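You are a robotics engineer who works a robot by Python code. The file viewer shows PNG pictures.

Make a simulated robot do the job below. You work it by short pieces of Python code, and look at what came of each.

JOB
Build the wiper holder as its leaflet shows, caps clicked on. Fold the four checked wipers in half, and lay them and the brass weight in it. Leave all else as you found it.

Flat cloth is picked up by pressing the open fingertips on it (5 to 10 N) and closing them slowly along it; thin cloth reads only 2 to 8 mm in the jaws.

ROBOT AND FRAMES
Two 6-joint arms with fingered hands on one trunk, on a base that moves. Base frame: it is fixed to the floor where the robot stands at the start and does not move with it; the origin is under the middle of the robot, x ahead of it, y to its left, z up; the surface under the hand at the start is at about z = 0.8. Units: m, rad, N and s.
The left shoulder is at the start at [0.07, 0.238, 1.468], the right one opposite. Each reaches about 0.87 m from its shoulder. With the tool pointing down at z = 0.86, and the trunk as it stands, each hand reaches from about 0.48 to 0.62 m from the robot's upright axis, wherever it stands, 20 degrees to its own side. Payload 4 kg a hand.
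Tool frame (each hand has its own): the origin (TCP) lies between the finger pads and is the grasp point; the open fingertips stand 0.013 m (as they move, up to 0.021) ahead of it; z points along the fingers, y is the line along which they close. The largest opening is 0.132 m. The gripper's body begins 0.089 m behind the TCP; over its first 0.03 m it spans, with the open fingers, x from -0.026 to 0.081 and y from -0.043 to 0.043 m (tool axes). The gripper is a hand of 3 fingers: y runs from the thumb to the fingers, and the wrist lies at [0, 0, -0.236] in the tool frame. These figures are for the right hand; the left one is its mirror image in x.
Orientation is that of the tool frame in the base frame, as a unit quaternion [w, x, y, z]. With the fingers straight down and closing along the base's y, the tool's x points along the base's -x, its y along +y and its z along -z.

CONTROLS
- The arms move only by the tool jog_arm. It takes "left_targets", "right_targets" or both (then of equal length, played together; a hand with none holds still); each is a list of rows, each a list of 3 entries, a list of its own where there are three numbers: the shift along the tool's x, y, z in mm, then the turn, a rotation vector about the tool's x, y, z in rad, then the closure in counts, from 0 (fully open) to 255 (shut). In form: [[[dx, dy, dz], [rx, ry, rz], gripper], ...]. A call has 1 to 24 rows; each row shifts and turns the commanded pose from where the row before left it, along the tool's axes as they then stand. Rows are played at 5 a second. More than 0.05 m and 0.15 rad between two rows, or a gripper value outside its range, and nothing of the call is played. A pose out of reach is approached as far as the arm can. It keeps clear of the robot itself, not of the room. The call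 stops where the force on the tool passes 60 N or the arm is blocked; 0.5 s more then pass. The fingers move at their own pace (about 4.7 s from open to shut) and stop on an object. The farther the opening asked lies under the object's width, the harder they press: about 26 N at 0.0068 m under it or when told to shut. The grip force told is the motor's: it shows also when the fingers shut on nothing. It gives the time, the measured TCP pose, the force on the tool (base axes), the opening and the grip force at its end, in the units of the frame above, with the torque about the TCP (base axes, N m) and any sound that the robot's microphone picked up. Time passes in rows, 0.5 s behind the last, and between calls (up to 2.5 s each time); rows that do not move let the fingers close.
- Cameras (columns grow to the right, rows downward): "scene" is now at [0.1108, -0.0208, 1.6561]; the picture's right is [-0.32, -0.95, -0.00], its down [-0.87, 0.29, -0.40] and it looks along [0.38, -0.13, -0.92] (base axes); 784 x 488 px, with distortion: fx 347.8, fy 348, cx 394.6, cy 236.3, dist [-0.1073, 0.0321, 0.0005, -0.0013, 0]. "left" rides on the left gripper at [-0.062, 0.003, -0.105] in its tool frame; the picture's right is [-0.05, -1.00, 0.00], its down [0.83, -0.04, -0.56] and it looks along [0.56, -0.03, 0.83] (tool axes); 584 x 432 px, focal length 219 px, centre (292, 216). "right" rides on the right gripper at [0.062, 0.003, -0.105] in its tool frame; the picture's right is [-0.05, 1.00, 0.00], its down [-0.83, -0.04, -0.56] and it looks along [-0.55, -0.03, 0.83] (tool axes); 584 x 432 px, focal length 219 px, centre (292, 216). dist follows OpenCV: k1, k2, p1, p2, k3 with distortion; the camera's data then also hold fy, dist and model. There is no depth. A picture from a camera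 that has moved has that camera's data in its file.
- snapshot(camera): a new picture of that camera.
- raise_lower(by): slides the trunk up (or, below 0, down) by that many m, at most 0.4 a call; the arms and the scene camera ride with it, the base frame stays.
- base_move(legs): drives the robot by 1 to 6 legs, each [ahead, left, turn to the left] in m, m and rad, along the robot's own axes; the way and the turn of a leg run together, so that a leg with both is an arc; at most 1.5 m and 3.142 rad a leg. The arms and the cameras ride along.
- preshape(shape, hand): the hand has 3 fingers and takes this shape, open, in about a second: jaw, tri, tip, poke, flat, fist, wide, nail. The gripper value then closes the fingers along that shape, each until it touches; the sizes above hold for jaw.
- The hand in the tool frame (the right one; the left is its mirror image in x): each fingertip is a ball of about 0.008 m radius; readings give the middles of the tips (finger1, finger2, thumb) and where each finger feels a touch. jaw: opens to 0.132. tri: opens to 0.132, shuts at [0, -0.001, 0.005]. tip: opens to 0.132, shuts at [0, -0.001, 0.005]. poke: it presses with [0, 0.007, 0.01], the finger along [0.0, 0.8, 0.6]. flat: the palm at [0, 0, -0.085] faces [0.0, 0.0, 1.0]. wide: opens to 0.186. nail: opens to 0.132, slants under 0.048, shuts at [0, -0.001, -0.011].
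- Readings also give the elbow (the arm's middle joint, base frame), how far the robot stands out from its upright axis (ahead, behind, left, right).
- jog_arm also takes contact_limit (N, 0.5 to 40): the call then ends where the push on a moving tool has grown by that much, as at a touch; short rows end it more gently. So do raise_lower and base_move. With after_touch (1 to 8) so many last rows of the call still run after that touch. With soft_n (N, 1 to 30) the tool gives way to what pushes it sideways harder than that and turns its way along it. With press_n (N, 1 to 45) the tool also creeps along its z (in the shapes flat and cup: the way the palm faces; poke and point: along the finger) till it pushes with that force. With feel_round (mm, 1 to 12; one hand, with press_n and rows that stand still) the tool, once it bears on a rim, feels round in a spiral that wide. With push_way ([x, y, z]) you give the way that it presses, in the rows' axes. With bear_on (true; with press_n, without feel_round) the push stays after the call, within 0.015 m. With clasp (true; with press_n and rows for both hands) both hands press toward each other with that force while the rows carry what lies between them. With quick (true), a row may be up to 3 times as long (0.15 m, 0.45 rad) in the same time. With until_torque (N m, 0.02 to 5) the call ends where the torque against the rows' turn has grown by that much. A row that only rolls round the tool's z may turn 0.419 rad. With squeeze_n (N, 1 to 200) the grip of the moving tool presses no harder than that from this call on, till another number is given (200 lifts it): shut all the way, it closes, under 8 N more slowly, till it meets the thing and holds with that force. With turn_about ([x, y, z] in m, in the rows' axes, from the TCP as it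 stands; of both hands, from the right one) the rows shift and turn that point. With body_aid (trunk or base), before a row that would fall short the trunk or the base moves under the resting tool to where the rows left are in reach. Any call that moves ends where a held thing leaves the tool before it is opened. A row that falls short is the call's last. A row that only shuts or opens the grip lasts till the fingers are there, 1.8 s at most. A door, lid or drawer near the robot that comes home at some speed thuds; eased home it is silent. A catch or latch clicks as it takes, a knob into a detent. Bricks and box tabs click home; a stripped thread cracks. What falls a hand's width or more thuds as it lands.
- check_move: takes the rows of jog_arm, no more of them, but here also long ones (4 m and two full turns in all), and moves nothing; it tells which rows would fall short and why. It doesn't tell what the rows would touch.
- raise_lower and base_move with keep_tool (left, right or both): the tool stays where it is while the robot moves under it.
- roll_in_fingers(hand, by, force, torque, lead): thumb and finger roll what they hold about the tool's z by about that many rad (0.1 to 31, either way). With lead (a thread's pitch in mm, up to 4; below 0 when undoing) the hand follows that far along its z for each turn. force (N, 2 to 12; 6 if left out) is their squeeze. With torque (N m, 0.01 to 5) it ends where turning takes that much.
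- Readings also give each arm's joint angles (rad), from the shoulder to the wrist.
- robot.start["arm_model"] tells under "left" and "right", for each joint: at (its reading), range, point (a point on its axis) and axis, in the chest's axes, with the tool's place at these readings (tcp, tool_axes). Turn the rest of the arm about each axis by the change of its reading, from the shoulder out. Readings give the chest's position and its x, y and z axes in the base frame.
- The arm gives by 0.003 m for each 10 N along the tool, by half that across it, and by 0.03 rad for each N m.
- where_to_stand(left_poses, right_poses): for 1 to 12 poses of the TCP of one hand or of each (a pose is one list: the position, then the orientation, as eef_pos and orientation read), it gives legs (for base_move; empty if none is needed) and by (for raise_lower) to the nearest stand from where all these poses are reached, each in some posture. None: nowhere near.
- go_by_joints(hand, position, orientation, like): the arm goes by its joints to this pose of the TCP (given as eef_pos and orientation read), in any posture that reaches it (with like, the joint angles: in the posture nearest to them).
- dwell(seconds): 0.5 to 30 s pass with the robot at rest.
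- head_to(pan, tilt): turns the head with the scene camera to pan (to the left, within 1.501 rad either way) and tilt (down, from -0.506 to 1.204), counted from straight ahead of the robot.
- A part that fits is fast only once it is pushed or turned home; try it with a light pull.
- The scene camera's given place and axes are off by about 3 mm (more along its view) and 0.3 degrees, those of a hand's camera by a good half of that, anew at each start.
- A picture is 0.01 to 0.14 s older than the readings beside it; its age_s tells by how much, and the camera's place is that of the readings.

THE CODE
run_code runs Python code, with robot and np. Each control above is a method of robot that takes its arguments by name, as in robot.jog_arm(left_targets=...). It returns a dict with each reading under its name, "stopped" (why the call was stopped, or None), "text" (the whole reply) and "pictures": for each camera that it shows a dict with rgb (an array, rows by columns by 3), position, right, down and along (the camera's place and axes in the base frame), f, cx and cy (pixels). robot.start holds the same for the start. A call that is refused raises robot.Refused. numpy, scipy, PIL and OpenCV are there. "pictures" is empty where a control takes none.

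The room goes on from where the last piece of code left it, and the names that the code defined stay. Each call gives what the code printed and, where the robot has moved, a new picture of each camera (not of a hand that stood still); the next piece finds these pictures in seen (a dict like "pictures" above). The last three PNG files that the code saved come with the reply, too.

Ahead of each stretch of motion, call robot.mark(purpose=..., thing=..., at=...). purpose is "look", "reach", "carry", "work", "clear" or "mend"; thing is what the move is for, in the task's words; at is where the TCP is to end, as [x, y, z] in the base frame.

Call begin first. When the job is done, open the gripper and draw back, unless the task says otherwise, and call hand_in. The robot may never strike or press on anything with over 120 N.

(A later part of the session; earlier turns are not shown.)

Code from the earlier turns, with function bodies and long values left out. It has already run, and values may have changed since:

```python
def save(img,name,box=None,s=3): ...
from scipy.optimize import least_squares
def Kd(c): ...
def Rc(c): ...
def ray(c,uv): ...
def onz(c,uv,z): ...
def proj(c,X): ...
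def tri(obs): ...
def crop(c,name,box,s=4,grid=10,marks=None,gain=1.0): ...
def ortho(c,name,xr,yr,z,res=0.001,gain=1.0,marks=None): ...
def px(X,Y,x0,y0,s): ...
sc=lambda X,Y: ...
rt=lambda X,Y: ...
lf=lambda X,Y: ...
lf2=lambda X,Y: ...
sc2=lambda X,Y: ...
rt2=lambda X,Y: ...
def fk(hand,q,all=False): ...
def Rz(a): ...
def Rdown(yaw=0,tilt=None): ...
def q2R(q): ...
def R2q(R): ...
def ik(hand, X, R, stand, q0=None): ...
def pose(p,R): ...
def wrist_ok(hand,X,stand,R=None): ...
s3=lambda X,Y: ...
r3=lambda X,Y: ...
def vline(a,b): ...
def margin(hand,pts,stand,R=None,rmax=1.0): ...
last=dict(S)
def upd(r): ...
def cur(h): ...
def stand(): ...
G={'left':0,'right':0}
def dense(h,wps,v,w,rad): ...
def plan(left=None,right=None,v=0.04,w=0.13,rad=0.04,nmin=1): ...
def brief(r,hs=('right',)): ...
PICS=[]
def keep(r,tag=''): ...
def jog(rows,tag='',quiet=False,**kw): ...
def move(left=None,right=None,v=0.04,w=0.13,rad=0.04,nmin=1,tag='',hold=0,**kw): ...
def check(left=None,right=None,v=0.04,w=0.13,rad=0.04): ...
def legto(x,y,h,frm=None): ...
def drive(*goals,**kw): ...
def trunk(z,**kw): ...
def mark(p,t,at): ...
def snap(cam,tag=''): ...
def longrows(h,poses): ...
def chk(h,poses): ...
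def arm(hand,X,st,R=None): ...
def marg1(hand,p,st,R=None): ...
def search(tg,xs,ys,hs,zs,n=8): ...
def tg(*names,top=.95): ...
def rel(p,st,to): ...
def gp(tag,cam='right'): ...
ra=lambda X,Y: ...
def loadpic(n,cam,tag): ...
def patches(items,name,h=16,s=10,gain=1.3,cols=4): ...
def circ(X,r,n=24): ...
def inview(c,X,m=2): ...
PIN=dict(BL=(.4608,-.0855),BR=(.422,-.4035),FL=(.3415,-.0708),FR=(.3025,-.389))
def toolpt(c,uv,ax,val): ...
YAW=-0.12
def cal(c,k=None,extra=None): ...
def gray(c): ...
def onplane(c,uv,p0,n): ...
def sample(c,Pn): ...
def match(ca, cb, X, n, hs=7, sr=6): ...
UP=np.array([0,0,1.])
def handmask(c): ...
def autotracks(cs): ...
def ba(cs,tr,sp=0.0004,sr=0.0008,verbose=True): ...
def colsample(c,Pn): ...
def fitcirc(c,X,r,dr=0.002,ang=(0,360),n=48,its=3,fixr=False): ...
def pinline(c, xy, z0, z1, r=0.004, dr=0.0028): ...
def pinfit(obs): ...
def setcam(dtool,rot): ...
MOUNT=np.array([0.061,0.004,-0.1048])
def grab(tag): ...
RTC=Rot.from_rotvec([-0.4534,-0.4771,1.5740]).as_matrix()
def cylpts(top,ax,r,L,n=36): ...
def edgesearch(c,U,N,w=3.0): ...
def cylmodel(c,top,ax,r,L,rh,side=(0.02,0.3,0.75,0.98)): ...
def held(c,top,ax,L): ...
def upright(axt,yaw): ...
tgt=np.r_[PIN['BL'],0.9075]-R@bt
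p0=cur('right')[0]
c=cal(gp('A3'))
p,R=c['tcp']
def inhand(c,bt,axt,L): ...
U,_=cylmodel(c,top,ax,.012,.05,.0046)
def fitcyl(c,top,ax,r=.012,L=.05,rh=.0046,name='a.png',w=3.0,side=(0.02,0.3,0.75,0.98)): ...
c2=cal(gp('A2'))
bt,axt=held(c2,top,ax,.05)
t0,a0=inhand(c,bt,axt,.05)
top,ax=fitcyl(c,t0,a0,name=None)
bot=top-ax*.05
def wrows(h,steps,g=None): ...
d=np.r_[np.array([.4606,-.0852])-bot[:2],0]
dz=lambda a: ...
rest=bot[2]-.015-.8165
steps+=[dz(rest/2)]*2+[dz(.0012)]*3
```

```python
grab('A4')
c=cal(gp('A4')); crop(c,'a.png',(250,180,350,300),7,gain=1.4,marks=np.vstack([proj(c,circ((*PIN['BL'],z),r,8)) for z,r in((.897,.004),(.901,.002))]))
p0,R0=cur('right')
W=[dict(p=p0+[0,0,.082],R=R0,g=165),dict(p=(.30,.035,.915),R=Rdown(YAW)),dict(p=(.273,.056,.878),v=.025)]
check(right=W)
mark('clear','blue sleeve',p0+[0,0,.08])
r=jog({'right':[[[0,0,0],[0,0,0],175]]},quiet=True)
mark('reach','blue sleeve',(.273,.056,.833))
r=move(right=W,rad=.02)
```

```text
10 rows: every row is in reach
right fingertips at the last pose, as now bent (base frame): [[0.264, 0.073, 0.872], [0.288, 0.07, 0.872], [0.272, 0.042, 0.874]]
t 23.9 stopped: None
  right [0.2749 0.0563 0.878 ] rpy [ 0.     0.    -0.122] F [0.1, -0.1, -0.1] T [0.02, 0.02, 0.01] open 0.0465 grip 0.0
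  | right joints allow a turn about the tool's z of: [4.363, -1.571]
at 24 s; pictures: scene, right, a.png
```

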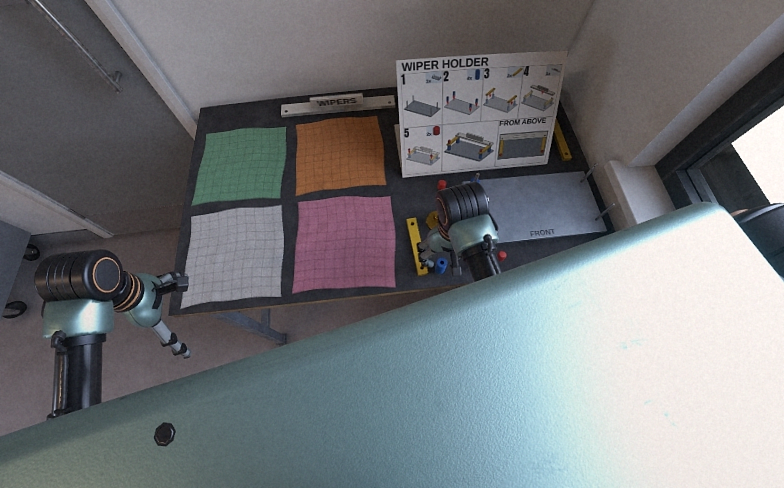

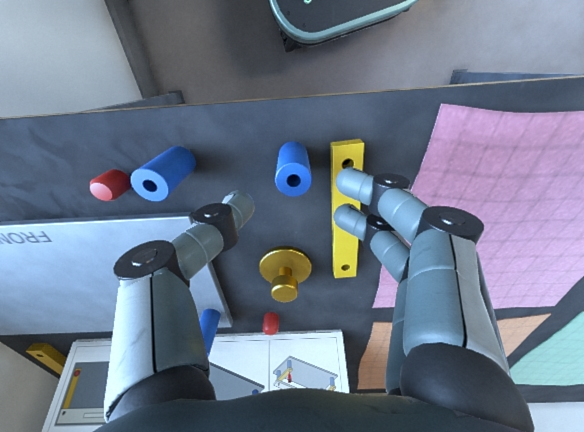

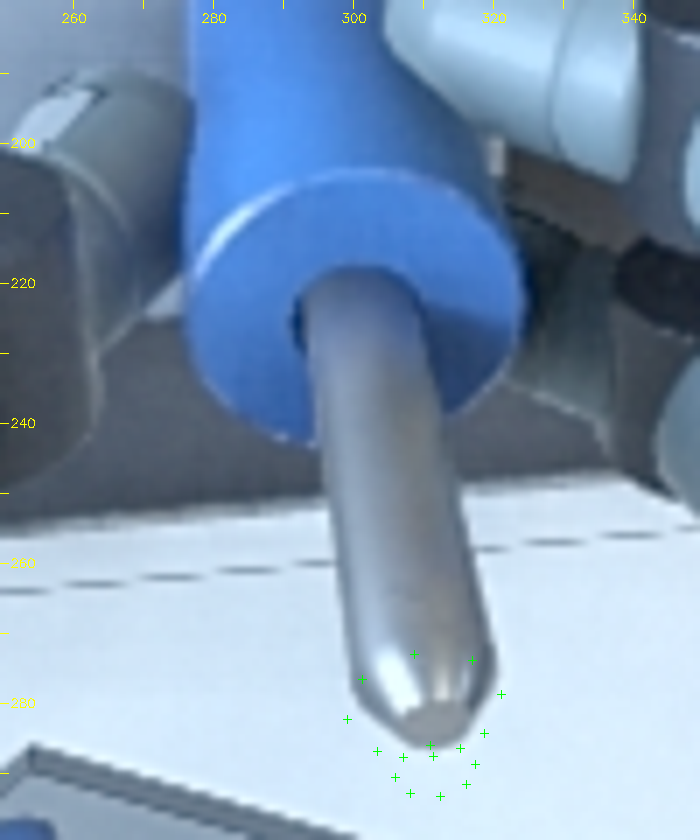

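```python
grab('A5'); c=cal(gp('A5')); print(c['tcp'][0])
for nm,uv,z in [('footR',(182,93),.04),('footR',(182,103),.04),('footR2',(120,103),.04),('footL',(453,70),.04),('footL',(450,84),.04),('footL2',(560,78),.04),('wallbase',(158,95),0),('wallbase',(120,5),0),('wheel',(287,50),.03),('basefront',(320,44),.15),('base',(272,8),.15),('base',(410,5),.15),('edge',(5,117),.801),('edge',(580,76),.801)]: print(nm,onz(c,uv,z))
s2,ax=fitcyl(c,np.array([.2726,.0586,.8515]),UP,name=None)
s3=fitcirc(c,onz(c,(150,185),.8515),.012); print('s3',s3)
print('cap2',onz(c,(103,187),.823))
print('bar',fitcirc(c,onz(c,(347,163),.8135),.0048),fitcirc(c,onz(c,(345,267),.8135),.0048))
R=Rdown(YAW); GC=np.array([-0.0012,0.0028,0]); tgt=s2-R@GC; tgt[2]=0.833
mark('reach','blue sleeve',tgt)
r=move(right=[dict(p=tgt,R=R,g=185)],v=0.018)
```

```text
[0.2749 0.0563 0.878 ]
footR [ 0.2167 -0.3505  0.04  ]
footR [ 0.2482 -0.3656  0.04  ]
footR2 [ 0.2069 -0.5997  0.04  ]
footL [0.3175 0.6382 0.04  ]
footL [0.3611 0.6372 0.04  ]
footL2 [0.4111 1.0299 0.04  ]
wallbase [ 0.2069 -0.4641  0.    ]
wallbase [-0.0544 -0.4548  0.    ]
wheel [0.1576 0.0621 0.03  ]
basefront [0.1676 0.1628 0.15  ]
base [0.0652 0.0388 0.15  ]
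base [0.1255 0.4185 0.15  ]
edge [ 0.2055 -0.1539  0.801 ]
edge [0.2525 0.2656 0.801 ]
top [0.2726 0.0572 0.8515] bottom [0.2728 0.0572 0.8015] tilt [-0.0044 -0.0001] r 0.01186 res 0.18
s3 (array([ 0.2597, -0.0365,  0.8515]), np.float64(0.011715100223803867), np.float64(9.554496594631461e-05))
cap2 [ 0.2648 -0.0962  0.823 ]
bar (array([0.2836, 0.1   , 0.8135]), np.float64(0.004733056595655799), np.float64(8.277975744756328e-05)) (array([0.4027, 0.0935, 0.8135]), np.float64(0.004698071383325984), np.float64(0.00010493868299356378))
t 25.2 stopped: None
  right [0.2712 0.0546 0.8322] rpy [ 0.     0.    -0.122] F [0.2, -0.5, 0.1] T [0.1, 0.03, 0.01] open 0.0355 grip 0.0
  | right joints allow a turn about the tool's z of: [4.363, -1.571]
at 25 s; pictures: scene, right
```

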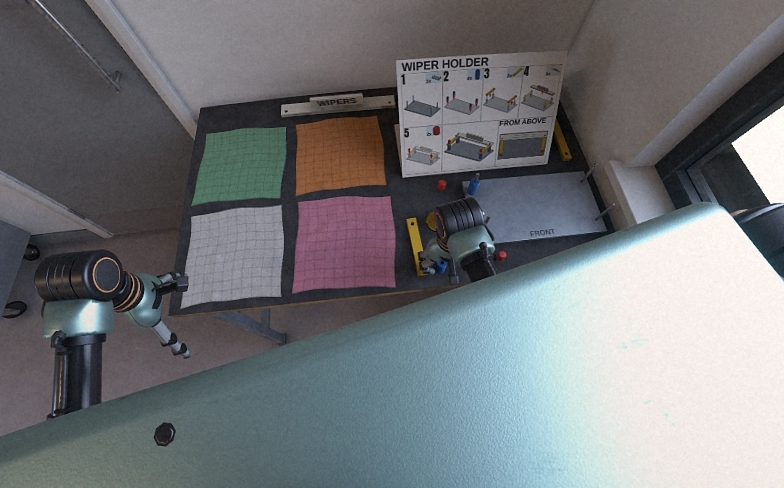

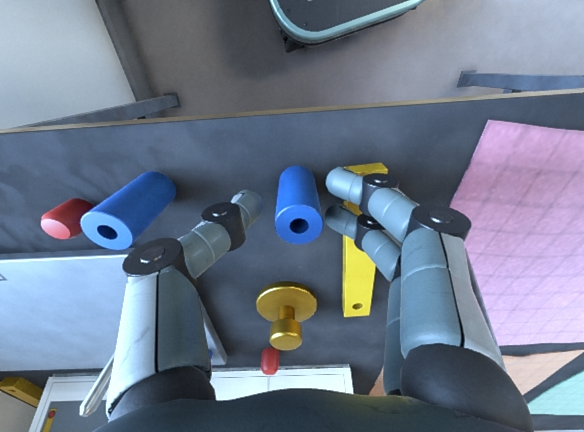

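```python
grab('A6'); c=cal(gp('A6'))
top,ax=fitcyl(c,s2,UP,name=None); print('in tool',held(c,top,ax,.025))
obs=[pinline(cal(gp(t)),PIN['FL'],z0,z) for t,z0,z in(('A0',.82,.885),('A1',.817,.84),('A6',.855,.888),('start',.817,.83))]
print(pinfit(obs),[o[1] for o in obs])
print([fitcirc(cal(gp(t)),(*PIN['FL'],.813),.004,ang=a,fixr=True)[0] for t,a in(('A0',(40,170)),('A1',(40,170)))])
mark('reach','blue sleeve',cur('right')[0])
r=jog({'right':[[[0,0,0],[0,0,0],255]]},squeeze_n=16)
```

```text
top [0.2722 0.0574 0.8515] bottom [0.2723 0.0575 0.8015] tilt [-0.0019 -0.002 ] r 0.01171 res 0.28
in tool (array([-0.0007,  0.0027,  0.0057]), array([ 0.0014, -0.0019, -1.    ]))
Traceback (most recent call last):
  File "code35", line 4, in <module>
    obs=[pinline(cal(gp(t)),PIN['FL'],z0,z) for t,z0,z in(('A0',.82,.885),('A1',.817,.84),('A6',.855,.888),('start',.817,.83))]
         ~~~~~~~^^^^^^^^^^^^^^^^^^^^^^^^^^^
  File "code24", line 54, in pinline
    g=np.linalg.norm(np.gradient(v,axis=1),axis=2)[ok]; g=cv2.GaussianBlur(g,(0,0),sigmaX=1.5,sigmaY=1); g=(g/g.max(1,keepdims=True)).mean(0); E.append(ts[g.argmax()])
                                                          ~~~~~~~~~~~~~~~~^^^^^^^^^^^^^^^^^^^^^^^^^^^^^
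cv2.error: OpenCV(4.12.0) /io/opencv/modules/imgproc/src/smooth.dispatch.cpp:618: error: (-215:Assertion failed) !_src.empty() in function 'GaussianBlur'
at 25 s; pictures: none, as the robot has not moved
```

```python
obs=[]
for t,z0,z in(('A0',.82,.885),('A1',.817,.84),('A6',.86,.888),('start',.817,.83)):
    try: obs.append(pinline(cal(gp(t)),PIN['FL'],z0,z)); print(t,obs[-1])
    except Exception as e: print(t,'n/a')
print(pinfit(obs))
print([fitcirc(cal(gp(t)),(*PIN['FL'],.813),.004,ang=a,fixr=True)[0] for t,a in(('A0',(20,120)),('A1',(20,120)))])
mark('reach','blue sleeve',cur('right')[0])
r=jog({'right':[[[0,0,0],[0,0,0],255]]},squeeze_n=16)
```

```text
A0 (array([ 0.3412, -0.0707]), array([ 0.9415, -0.3371]), np.float64(0.007605702336632268))
A1 (array([ 0.3417, -0.0709]), array([ 0.9236, -0.3834]), np.float64(0.007805245374849203))
A6 (array([ 0.3415, -0.0708]), array([0.7172, 0.6969]), np.float64(0.0058017831705284555))
start n/a
(array([ 0.3415, -0.0708]), array([ 0.25, -0.25, -0.01]), [np.float64(7.6), np.float64(7.8), np.float64(5.8)])
[array([ 0.3411, -0.0713,  0.813 ]), array([ 0.3418, -0.071 ,  0.813 ])]
t 26.7 stopped: None
  right [0.2704 0.0546 0.8326] rpy [ 0.     0.    -0.122] F [-0.1, -0.2, 0.0] T [0.04, -0.02, 0.0] open 0.0158 grip 16.1
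  | right_touch: [[0.0083, 0.0087, 0.0052], [-0.0084, 0.0095, 0.0045], [0.0011, -0.0092, 0.0028]]
  | right joints allow a turn about the tool's z of: [4.363, -1.571]
at 27 s; pictures: scene, right
```

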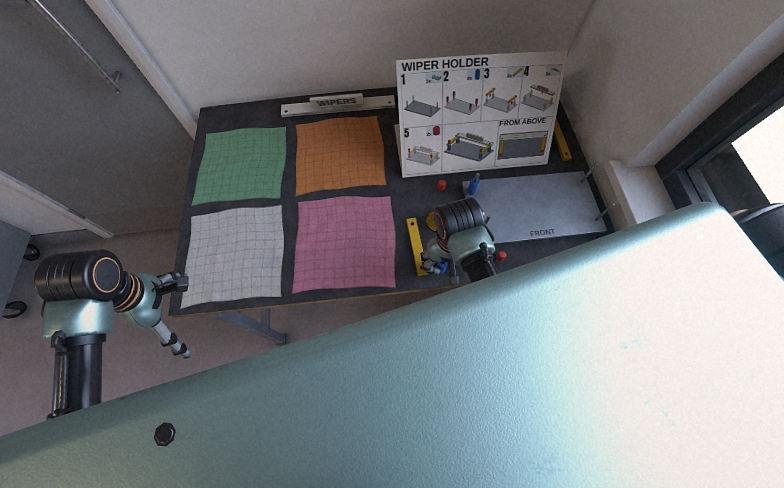

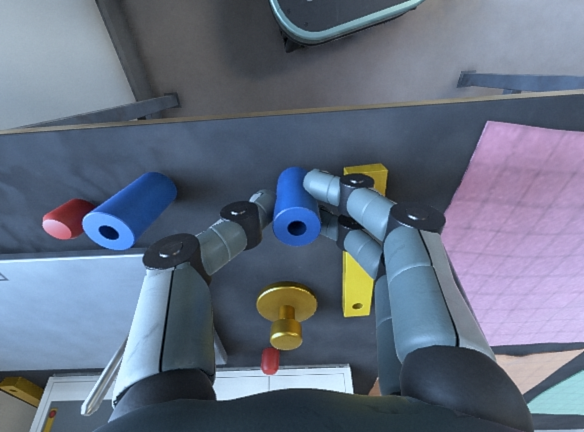

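```python
grab('A7'); c=cal(gp('A7'))
top,ax=fitcyl(c,s2+[.001,-.001,0],UP,name='a.png'); bt,axt=held(c,top,ax,.05); print(bt,axt)
PIN['FL']=np.array([.3414,-.0709])
def carry_sleeve(pin,yaw,via=None):
    R=upright(axt,yaw); tgt=np.r_[PIN[pin],0.9055]-R@bt; print(tgt)
    p0=cur('right')[0]; d=(tgt-p0)*[1,1,0]; d/=np.linalg.norm(d)
    W=[dict(p=p0+[0,0,.02],v=.02),dict(p=np.r_[(p0+d*.02)[:2],.945] if via is None else via,R=R),dict(p=tgt+[0,0,.012]),dict(p=tgt,v=.012)]
    rows,_=plan(right=W,v=.035); t=robot.check_move(right_targets=rows['right'][:24])['text']; print(t)
    if t.startswith('every'):
        mark('carry','blue sleeve',tgt-np.array([0,0,.092]))
        return move(right=W,v=0.035)
r=carry_sleeve('FL',YAW)
```

```text
top [0.2729 0.0562 0.8515] bottom [0.2722 0.056  0.8015] tilt [0.0138 0.0044] r 0.01164 res 0.27
[-0.0018  0.0015  0.0311] [-0.0128  0.0061 -0.9999]
[ 0.3391 -0.0723  0.9365]
every row is in reach
right fingertips at the last pose, as now bent (base frame): [[0.329, -0.058, 0.931], [0.353, -0.059, 0.932], [0.337, -0.088, 0.933]]
t 29.7 stopped: None
  right [ 0.3392 -0.0721  0.9363] rpy [ 0.009 -0.01  -0.116] F [-0.1, -0.2, -0.3] T [0.04, -0.01, 0.0] open 0.016 grip 15.9
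  | right_touch: [[0.0081, 0.0089, 0.0049], [-0.009, 0.0088, 0.0047], [0.0011, -0.0101, 0.0025]]
  | right joints allow a turn about the tool's z of: [4.189, -1.745]
at 30 s; pictures: scene, right, a.png
```

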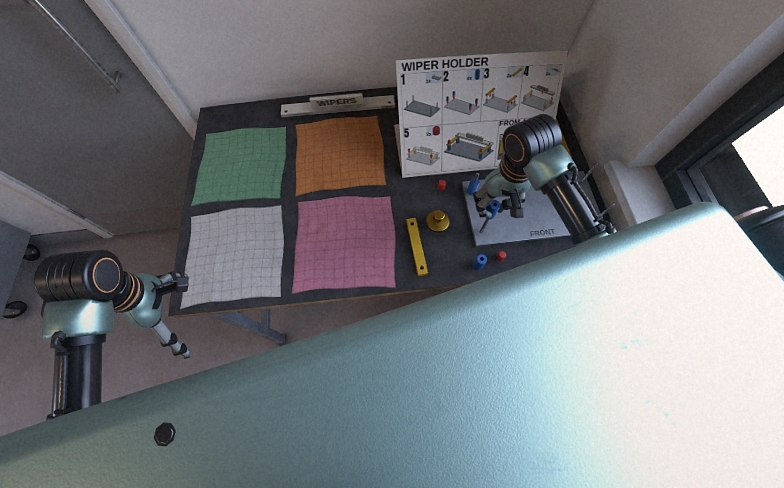

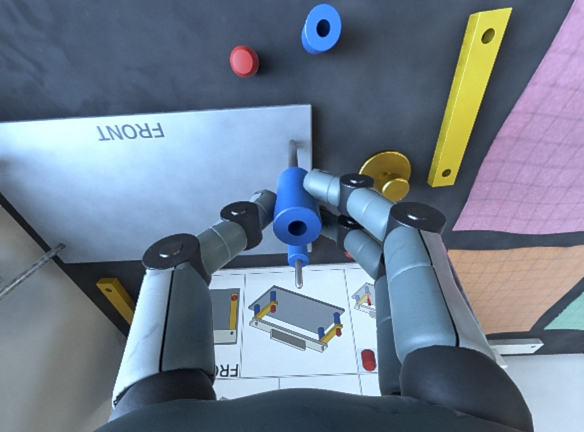

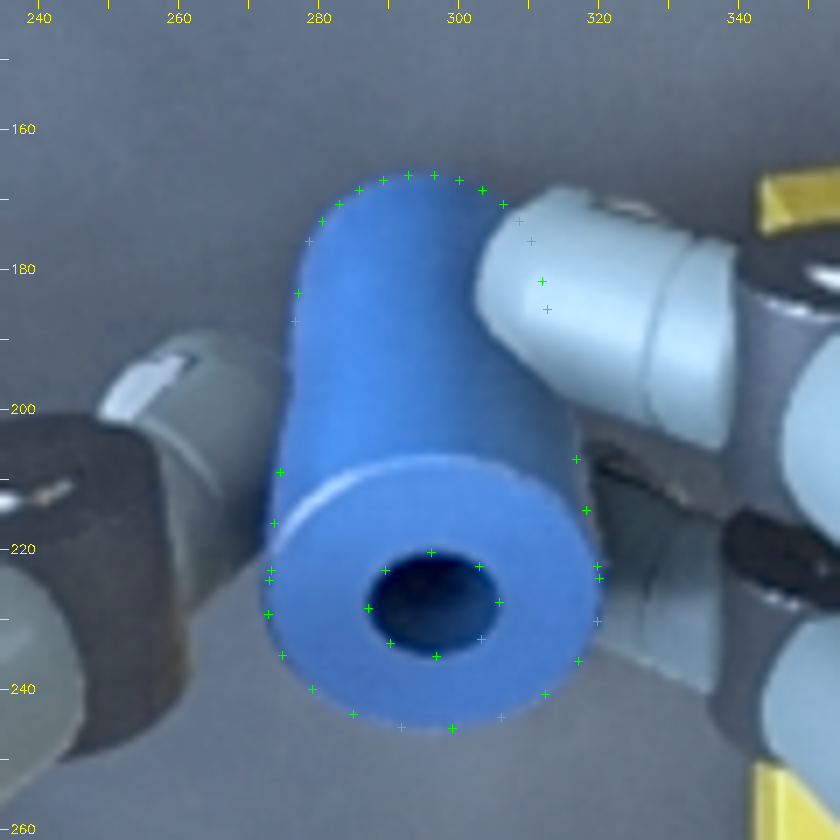

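```python
def align_sleeve(tag,pin,ang=(110,240)):
    grab(tag); c=cal(gp(tag)); t0,a0=inhand(c,bt,axt,.05); top,ax=fitcyl(c,t0,a0,name=None); bot=top-ax*.05
    pl=pinline(c,PIN[pin],.82,.862); pb=fitcirc(c,(*PIN[pin],.813),.004,ang=ang,fixr=True)[0]
    print('pinline',pl,'base',pb,'prior',PIN[pin]); 
    pin_xy=(PIN[pin]+pb[:2])/2; pin_xy=pin_xy+pl[1]*((pl[0]-pin_xy)@pl[1])
    U,_=cylmodel(c,top,ax,.012,.05,.0046)
    crop(c,'a.png',(250,125,350,250),6,gain=1.4,marks=np.vstack([U[::2],proj(c,circ((*pin_xy,.813),.004,8)),proj(c,circ((*pin_xy,.86),.004,8))]))
    d=np.r_[pin_xy-bot[:2],0]; print('d',d); return d,bot
def thread(d,bot):
    steps=[d+dz(bot[2]-.9005)]+[dz(.0015)]*6
    rest=.9005-.009-.8165
    steps+=[dz(rest/2)]*2+[dz(.0015)]*2
    mark('carry','blue sleeve',cur('right')[0]+np.sum(steps,0))
    return jog({'right':wrows('right',steps)},contact_limit=4)
d,bot=align_sleeve('A8','FL')
if np.linalg.norm(d)<.002: r=thread(d,bot)
```

```text
top [ 0.3413 -0.0702  0.9553] bottom [ 0.3417 -0.0698  0.9053] tilt [-0.0085 -0.0085] r 0.01184 res 0.29
pinline (array([ 0.3414, -0.071 ]), array([0.1244, 0.9922]), np.float64(0.00801485115925757)) base [ 0.3413 -0.071   0.813 ] prior [ 0.3414 -0.0709]
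d [-0.0004 -0.0012  0.    ]
t 34.8 stopped: None
  right [ 0.3394 -0.0733  0.8447] rpy [ 0.009 -0.01  -0.116] F [0.0, 0.1, -0.2] T [0.0, -0.02, 0.01] open 0.016 grip 16.1
  | right_touch: [[0.0072, 0.0081, 0.0051], [-0.0089, 0.0085, 0.0047], [0.0012, -0.0101, 0.0025]]
  | right joints allow a turn about the tool's z of: [4.363, -1.571]
at 35 s; pictures: scene, right, a.png
```

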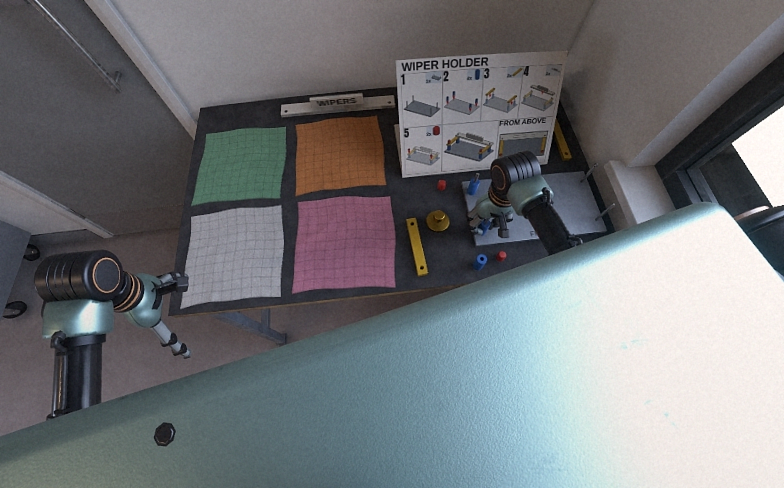

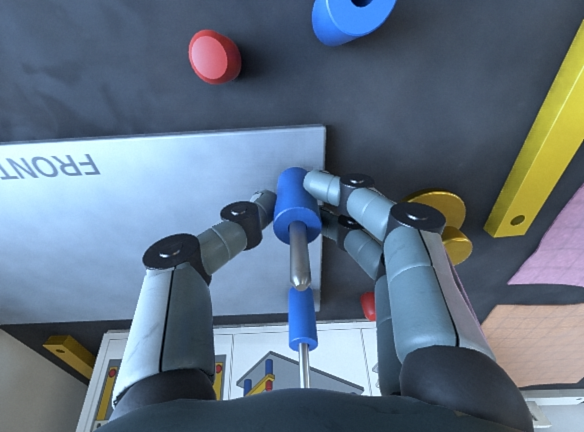

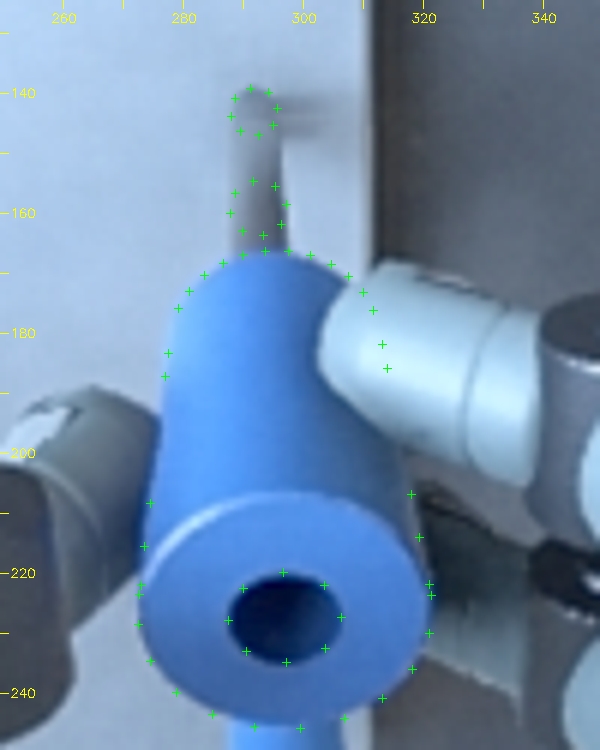

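```python
grab('A9')
c=cal(gp('A8')); print(fitcirc(c,(.2597,-.0365,.8515),.0046), fitcirc(cal(gp('A6')),(.2597,-.0365,.8515),.0046))
for t in('A8','A9'): print('cap2',fitcirc(cal(gp(t)),(.2648,-.0962,.823),.0085,dr=.0015))
s3=fitcirc(c,(.2597,-.0365,.8515),.0046)[0]
GC=np.array([-0.0012,0.0022,0]); R=Rdown(YAW); tgt=s3-R@GC; tgt[2]=0.833
p0,R0=cur('right')
W=[dict(p=p0+[0,0,.082],R=R0,g=175),dict(p=tgt+[0,0,.085],R=R),dict(p=tgt+[0,0,.025],g=183),dict(p=tgt,v=.015)]
check(right=W)
mark('clear','blue sleeve',p0+[0,0,.08])
r=jog({'right':[[[0,0,0],[0,0,0],180]]},quiet=True)
mark('reach','blue sleeve',tgt)
r=move(right=W,rad=.018,v=.035)
```

```text
(array([ 0.2598, -0.037 ,  0.8515]), np.float64(0.004497290360279809), np.float64(7.679076170026902e-06)) (array([ 0.2594, -0.036 ,  0.8515]), np.float64(0.004455464484888975), np.float64(8.496696909984737e-05))
cap2 (array([ 0.2662, -0.0979,  0.823 ]), np.float64(0.009513801549956886), np.float64(0.000514888775074049))
cap2 (array([ 0.2662, -0.0968,  0.823 ]), np.float64(0.009362225163089669), np.float64(0.0005303808928891953))
8 rows: every row is in reach
right fingertips at the last pose, as now bent (base frame): [[0.248, -0.025, 0.827], [0.272, -0.027, 0.827], [0.256, -0.055, 0.829]]
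t 38.2 stopped: None
  right [ 0.2579 -0.0383  0.8327] rpy [ 0.    -0.004 -0.116] F [0.0, -0.1, 0.1] T [0.03, -0.01, 0.01] open 0.0355 grip 0.1
  | right joints allow a turn about the tool's z of: [4.189, -1.571]
at 38 s; pictures: scene, right
```

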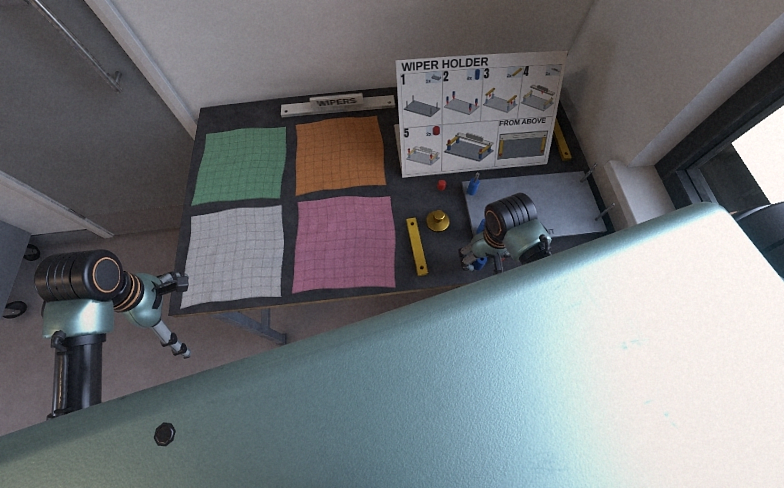

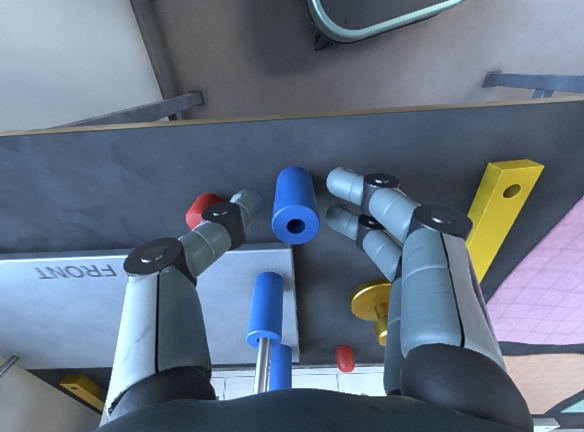

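```python
grab('A10'); c=cal(gp('A10')); top,ax=fitcyl(c,s3,UP,name=None); print('in tool',held(c,top,ax,.025))
r=jog({'right':[[[0,0,0],[0,0,0],255]]},squeeze_n=16)
def shot(tag,cam='right'):
    c=dict(robot.snapshot(camera=cam)['pictures'][cam]); c['cam']=cam;c['tag']=tag;c['t']=last['time_s']
    if cam=='right': R=Rc(c)@RTC.T; c['tcp']=(c['position']-R@MOUNT,R)
    elif cam=='left': c['tcp']=cur(cam)
    PICS.append(c); return cal(c)
c=shot('A11'); top,ax=fitcyl(c,s3,UP,name='a.png'); bt,axt=held(c,top,ax,.05); print(bt,axt)
u=np.array([-(PIN['BL']-PIN['FL'])[1],(PIN['BL']-PIN['FL'])[0]]); u=-u/np.linalg.norm(u); print(u,np.linalg.norm(PIN['BL']-PIN['FL']))
obs=[]
for t,z0,z in(('start',.82,.885),('park',.82,.885),('A8',.82,.885)):
    try: obs.append(pinline(cal(gp(t)),PIN['BR'],z0,z)); print(t,obs[-1])
    except Exception as e: print(t,'n/a')
print(pinfit(obs), PIN['BL']+.32*u)
PIN['BR']=pinfit(obs)[0]; PIN['FR']=PIN['FL']+PIN['BR']-PIN['BL']; print(PIN)
if abs(axt[2])>.997 and np.linalg.norm(PIN['FR']-[.303,-.3886])<.003: r=carry_sleeve('FR',YAW)
```

```text
top [ 0.2592 -0.0371  0.8515] bottom [ 0.2595 -0.0372  0.8015] tilt [-0.0062  0.0017] r 0.0116 res 0.21
in tool (array([-0.0012,  0.0011,  0.0063]), array([ 0.0036,  0.0016, -1.    ]))
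t 39.8 stopped: None
  right [ 0.2579 -0.0383  0.8329] rpy [ 0.    -0.004 -0.116] F [0.0, -0.2, 0.1] T [0.04, 0.0, 0.01] open 0.0147 grip 15.8
  | right_touch: [[0.0082, 0.0101, 0.005], [-0.0079, 0.0099, 0.0053], [0.0007, -0.01, 0.0041]]
  | right joints allow a turn about the tool's z of: [4.189, -1.571]
top [ 0.26   -0.035   0.8515] bottom [ 0.26   -0.0369  0.8015] tilt [0.0001 0.0381] r 0.01178 res 0.21
[-0.0018  0.0015  0.0314] [ 0.0009  0.0383 -0.9993]
[-0.12   -0.9928] 0.11996737056383294
start (array([ 0.4238, -0.4025]), array([0.8702, 0.4926]), np.float64(0.006909292818210896))
park (array([ 0.4234, -0.4036]), array([ 0.9972, -0.0752]), np.float64(0.008202617654465748))
A8 (array([ 0.422 , -0.4035]), array([0.9193, 0.3935]), np.float64(0.005200466063579346))
(array([ 0.4232, -0.4034]), array([-0.95, -0.23,  1.14]), [np.float64(6.9), np.float64(8.2), np.float64(5.2)]) [ 0.4221 -0.403 ]
{'BL': array([ 0.4605, -0.0853]), 'BR': array([ 0.4232, -0.4034]), 'FL': array([ 0.3414, -0.0709]), 'FR': array([ 0.3041, -0.389 ])}
[ 0.302  -0.3914  0.9368]
every row is in reach
right fingertips at the last pose, as now bent (base frame): [[0.291, -0.376, 0.933], [0.315, -0.378, 0.933], [0.299, -0.407, 0.933]]
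t 43.7 stopped: None
  right [ 0.3016 -0.3923  0.9369] rpy [ 0.038  0.002 -0.122] F [0.1, 0.1, -0.1] T [0.0, 0.01, 0.01] open 0.0147 grip 15.9
  | right_touch: [[0.0083, 0.01, 0.0046], [-0.0076, 0.0096, 0.0055], [-0.0002, -0.0102, 0.0043]]
  | right joints allow a turn about the tool's z of: [4.712, -1.222]
at 44 s; pictures: scene, right, a.png
```

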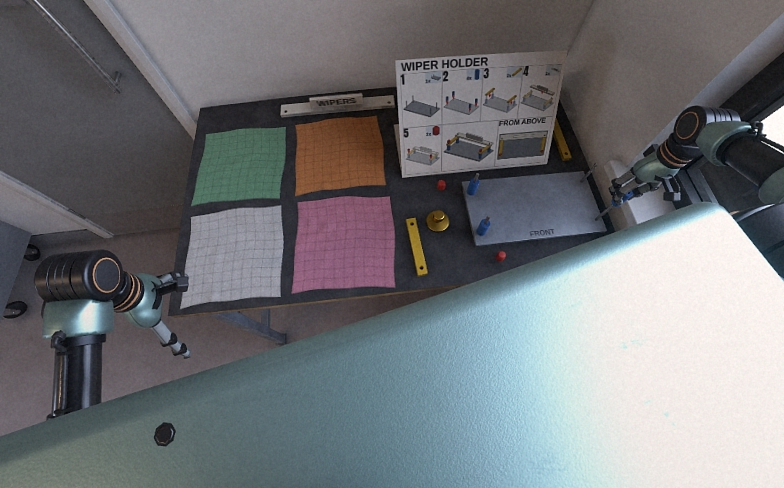

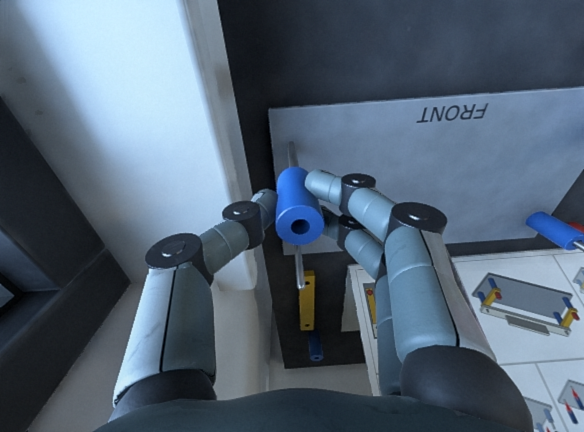

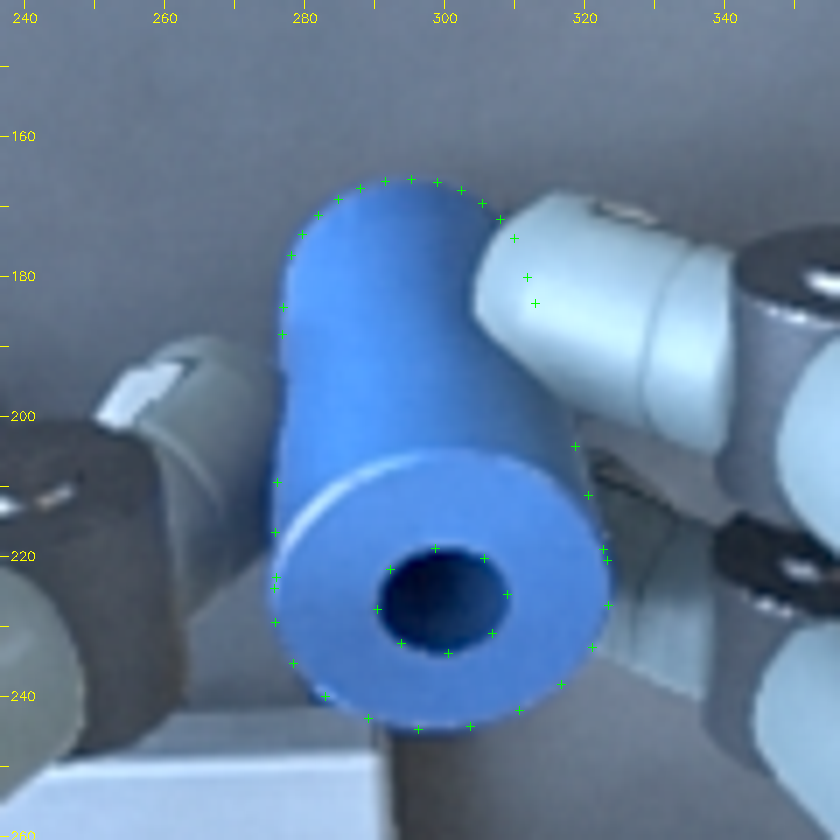

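```python
d,bot=align_sleeve('A12','FR')
c=cal(gp('A12'))
crop(c,'b.png',(150,0,400,380),3.5,gain=1.6)
```

```text
top [ 0.3037 -0.3897  0.9555] bottom [ 0.304  -0.3901  0.9055] tilt [-0.0054  0.0079] r 0.01194 res 0.29
pinline (array([ 0.3041, -0.3885]), array([0.0405, 0.9992]), np.float64(0.006415472852384684)) base [ 0.3043 -0.3888  0.813 ] prior [ 0.3041 -0.389 ]
d [0.0003 0.0016 0.    ]
at 44 s; pictures: a.png, b.png
```

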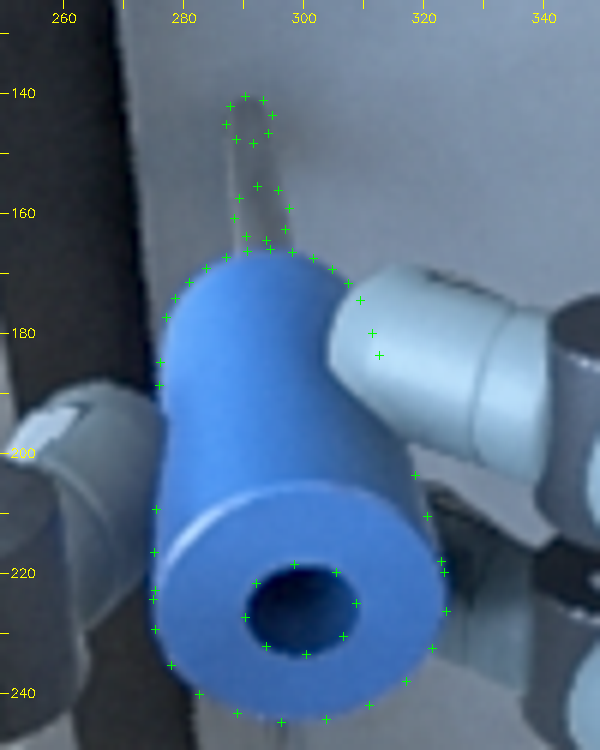

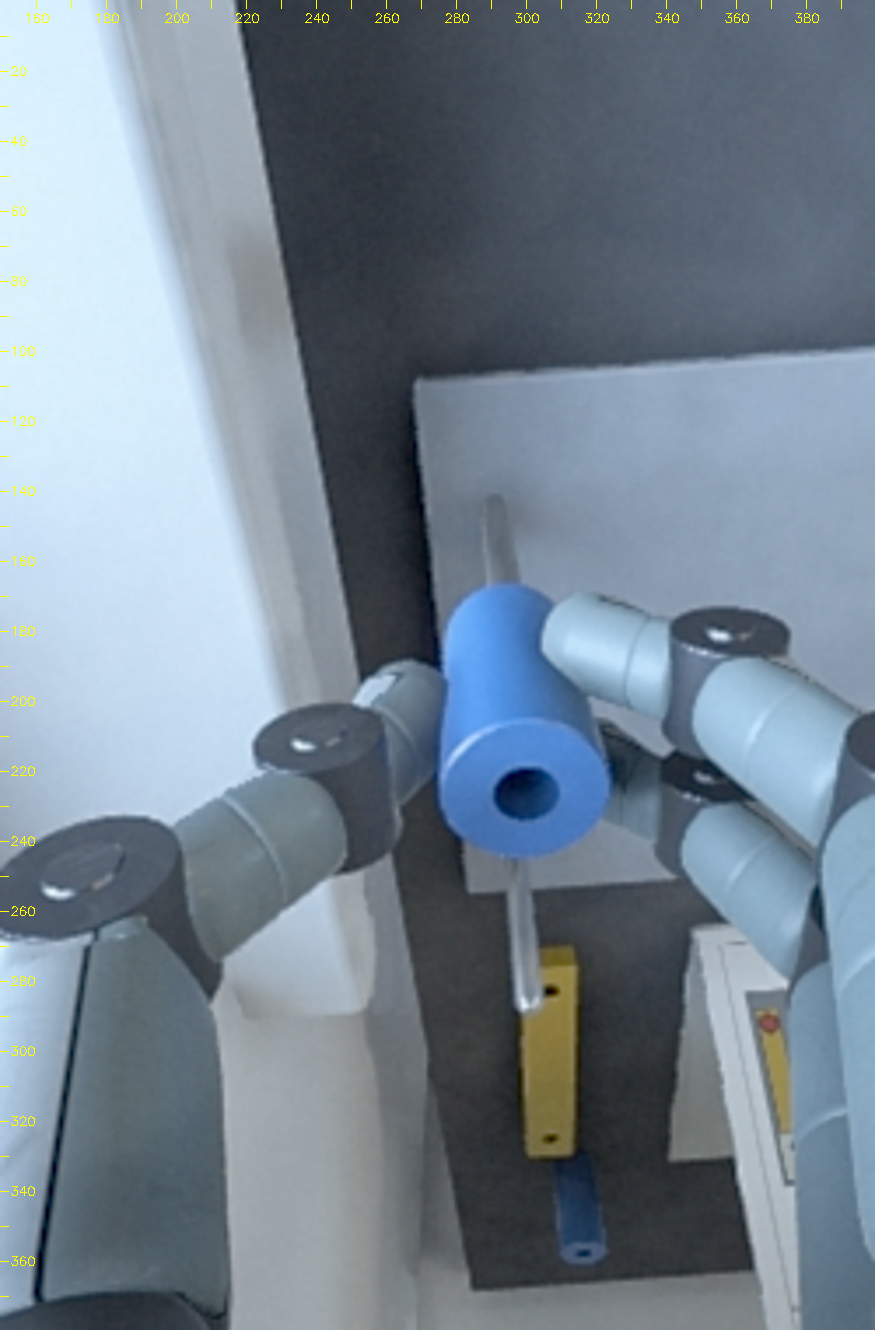

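```python
q=lambda X,Y:(c,px(X,Y,150,0,3.5))
print('sill corner',tri([q(350,1012),(cal(gp('start')),px(440,335,0,0,2.5)),(cal(gp('park')),(78,141))]))
print('sill wall',tri([q(238,1012),(cal(gp('start')),px(365,333,0,0,2.5))]))
for z in(.85,.865): print('sill edge',onz(*q(160,200),z),onz(*q(265,600),z),onz(*q(350,950),z))
print('stand',onz(*q(669,1161),.801),onz(*q(691,930),.801),'table corner',onz(*q(471,1289),.801))
print('bar2',fitcirc(c,onz(*q(551,990),.8135),.0048)[0],onz(*q(550,1139),.8135),'s4',onz(*q(583,1252),.8515))
cs_=cal(gp('start')); print('bar2 start',fitcirc(cs_,onz(cs_,px(281,716,180,0,4),.8135),.0048)[0],onz(cs_,px(287,952,180,0,4),.8135),'s4',onz(cs_,px(308,1081,180,0,4),.8515))
d[1]-=0.0003
r=thread(d,bot)
```

```text
sill corner (array([ 0.4358, -0.463 ,  0.8823]), [array([-0.9,  2.7]), array([-2.8,  1.7]), array([ 4.4, -4.9])])
sill wall (array([ 0.4335, -0.4993,  0.8731]), [array([ 1.2, -0.7]), array([-1.4,  0.2])])
sill edge [ 0.2218 -0.4434  0.85  ] [ 0.3061 -0.4515  0.85  ] [ 0.4376 -0.4665  0.85  ]
sill edge [ 0.2232 -0.4389  0.865 ] [ 0.3009 -0.4463  0.865 ] [ 0.4221 -0.4602  0.865 ]
stand [ 0.702  -0.3547  0.801 ] [ 0.5089 -0.335   0.801 ] table corner [ 0.8351 -0.5001  0.801 ]
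bar2 [ 0.5203 -0.4016  0.8135] [ 0.6396 -0.4185  0.8135] s4 [ 0.6838 -0.4107  0.8515]
bar2 start [ 0.5215 -0.4025  0.8135] [ 0.6396 -0.4186  0.8135] s4 [ 0.6854 -0.4103  0.8515]
t 48.9 stopped: stopped in row 10 (right hand): the force on the tool changed by as much as was asked; the commanded pose now lies on the row's line, as far along as the tool got
  right [ 0.3021 -0.3906  0.8522] rpy [ 0.034  0.002 -0.122] F [0.8, -1.3, -0.3] T [0.01, -0.04, 0.0] open 0.0147 grip 16.5
  | right_touch: [[0.0081, 0.0099, 0.0047], [-0.0079, 0.0104, 0.0056], [0.0003, -0.0109, 0.0043]]
  | right joints allow a turn about the tool's z of: [4.887, -1.047]
  | stopped in row 10 (right hand): the force on the tool changed by as much as was asked; the commanded pose now lies on the row's line, as far along as the tool got
at 49 s; pictures: scene, right
```

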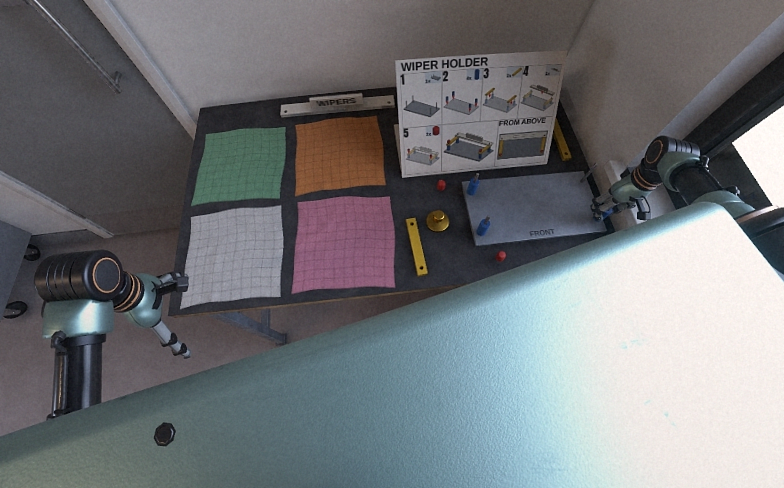

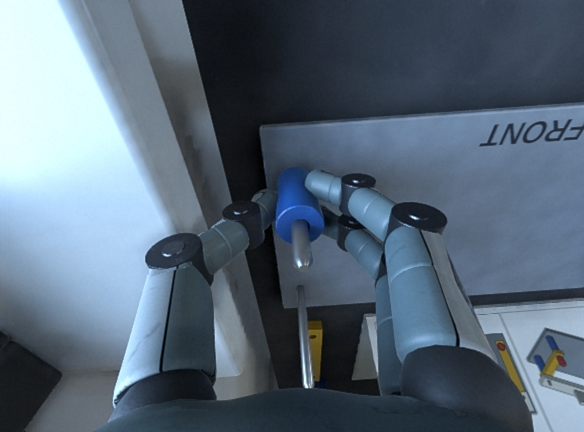

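```python
grab('A13'); c=cal(gp('A13'))
crop(c,'a.png',(40,0,400,420),3,gain=1.3)
crop(cal(gp('park')),'b.png',(0,0,180,200),5,gain=1.3)
print('plate corner now',onz(c,(260,125),.813),'before',onz(*q(415,380),.813))
```

```text
plate corner now [ 0.2654 -0.4027  0.813 ] before [ 0.2571 -0.3956  0.813 ]
at 49 s; pictures: a.png, b.png
```

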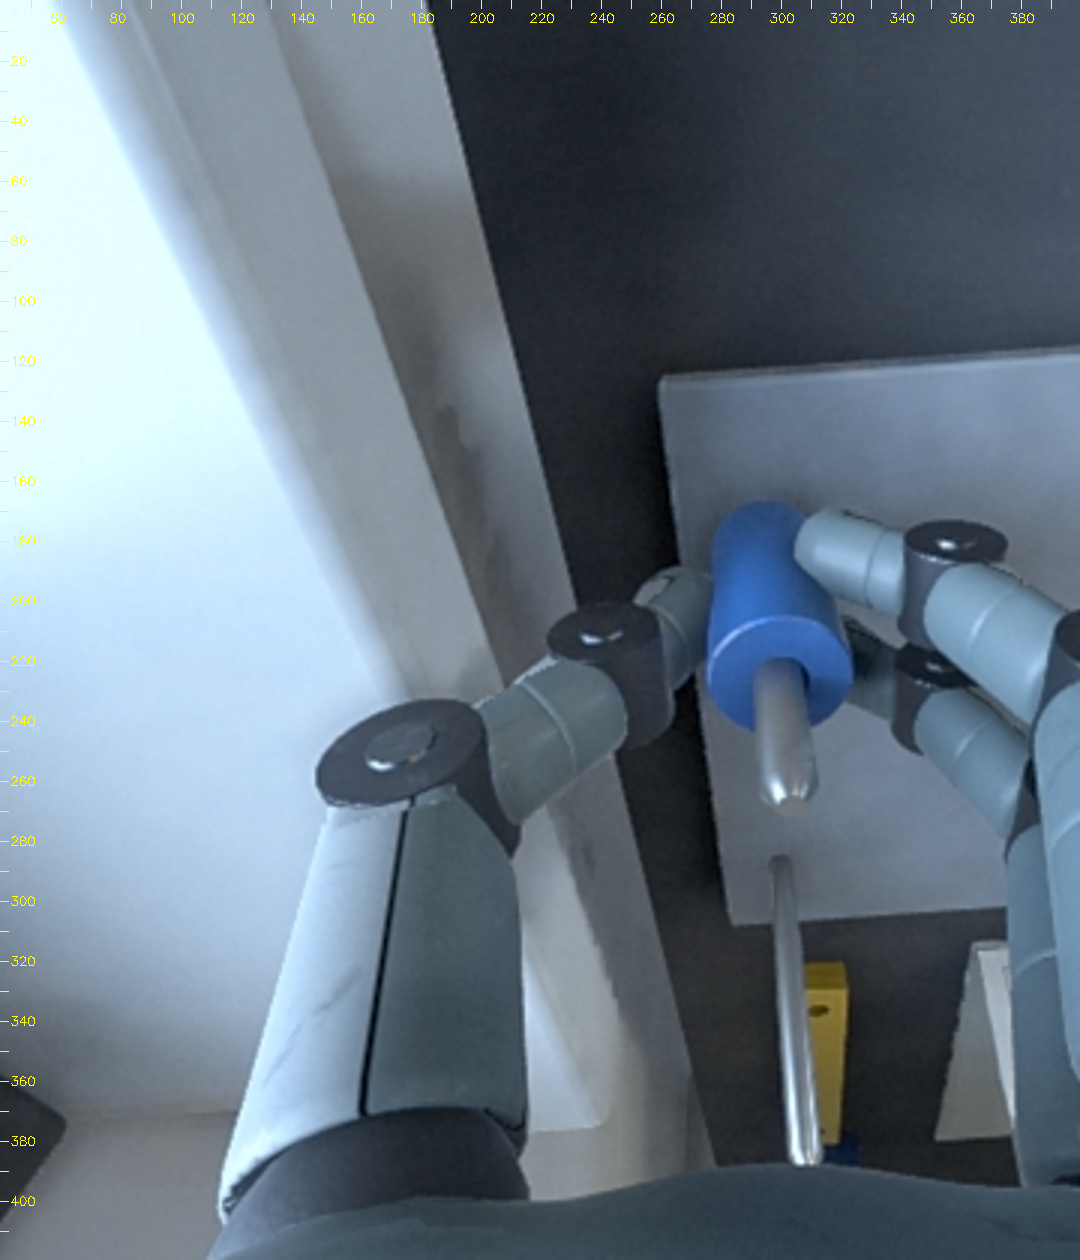

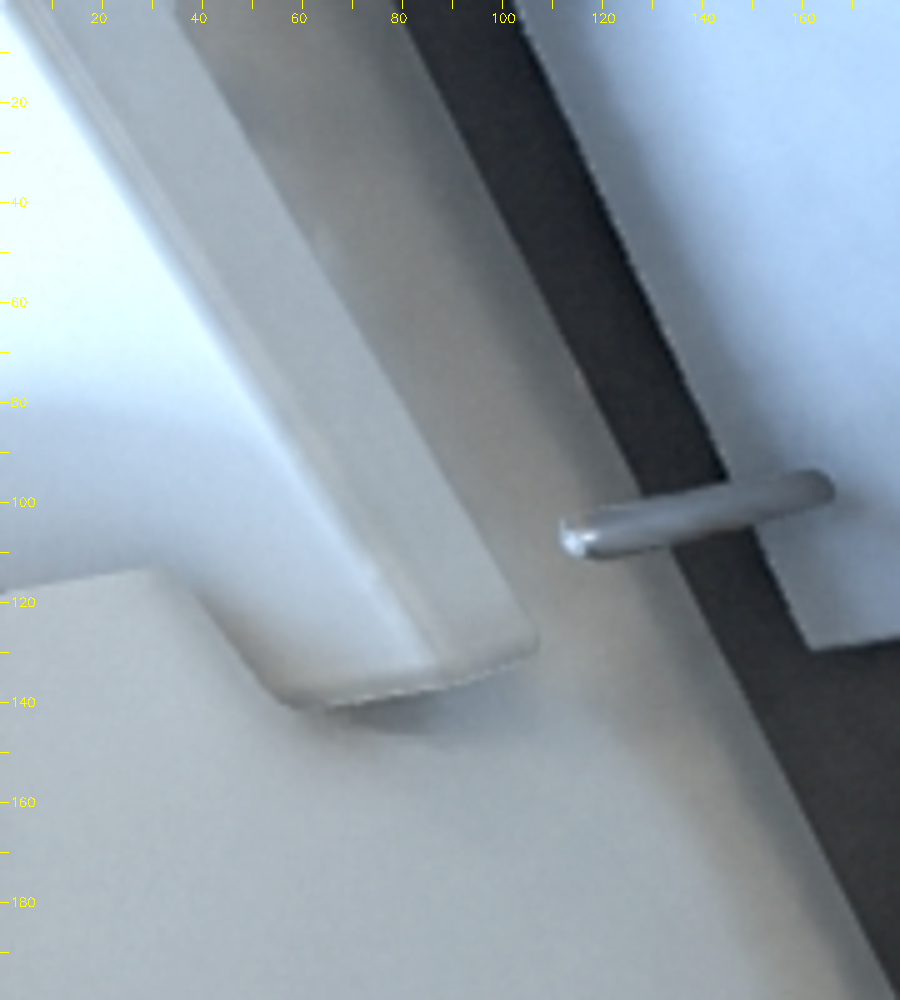

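```python
c12,c13,cp=cal(gp('A12')),cal(gp('A13')),cal(gp('park'))
print('plate corner',onz(c13,px(660,377,40,0,3),.813),onz(c12,px(415,380,150,0,3.5),.813))
def line3(obs,xs):
    for x in xs:
        A_=[];b=[]
        for c,a,bb in obs:
            n=np.cross(ray(c,a),ray(c,bb));n/=np.linalg.norm(n); A_.append(n[1:]); b.append(n@c['position']-n[0]*x)
        s=np.linalg.lstsq(np.array(A_),np.array(b),rcond=None)[0]; print(x,s,(np.array(A_)@s-b).round(4))
line3([(c12,px(150,200,150,0,3.5),px(258,600,150,0,3.5)),(c13,px(120,80,40,0,3),px(390,660,40,0,3)),(cp,px(20,20,0,0,5),px(420,650,0,0,5))],(.3,.42))
line3([(c13,px(272,10,40,0,3),px(495,660,40,0,3)),(cp,px(178,15,0,0,5),px(535,630,0,0,5))],(.3,.42))
```

```text
plate corner [ 0.2655 -0.403   0.813 ] [ 0.2669 -0.4039  0.813 ]
0.3 [-0.4436  0.8782] [-0.0001  0.0002 -0.0002]
0.42 [-0.4525  0.8848] [-0.0003  0.0009 -0.0006]
0.3 [-0.4412  0.8523] [0. 0.]
0.42 [-0.4539  0.8549] [0. 0.]
at 49 s; pictures: none, as the robot has not moved
```

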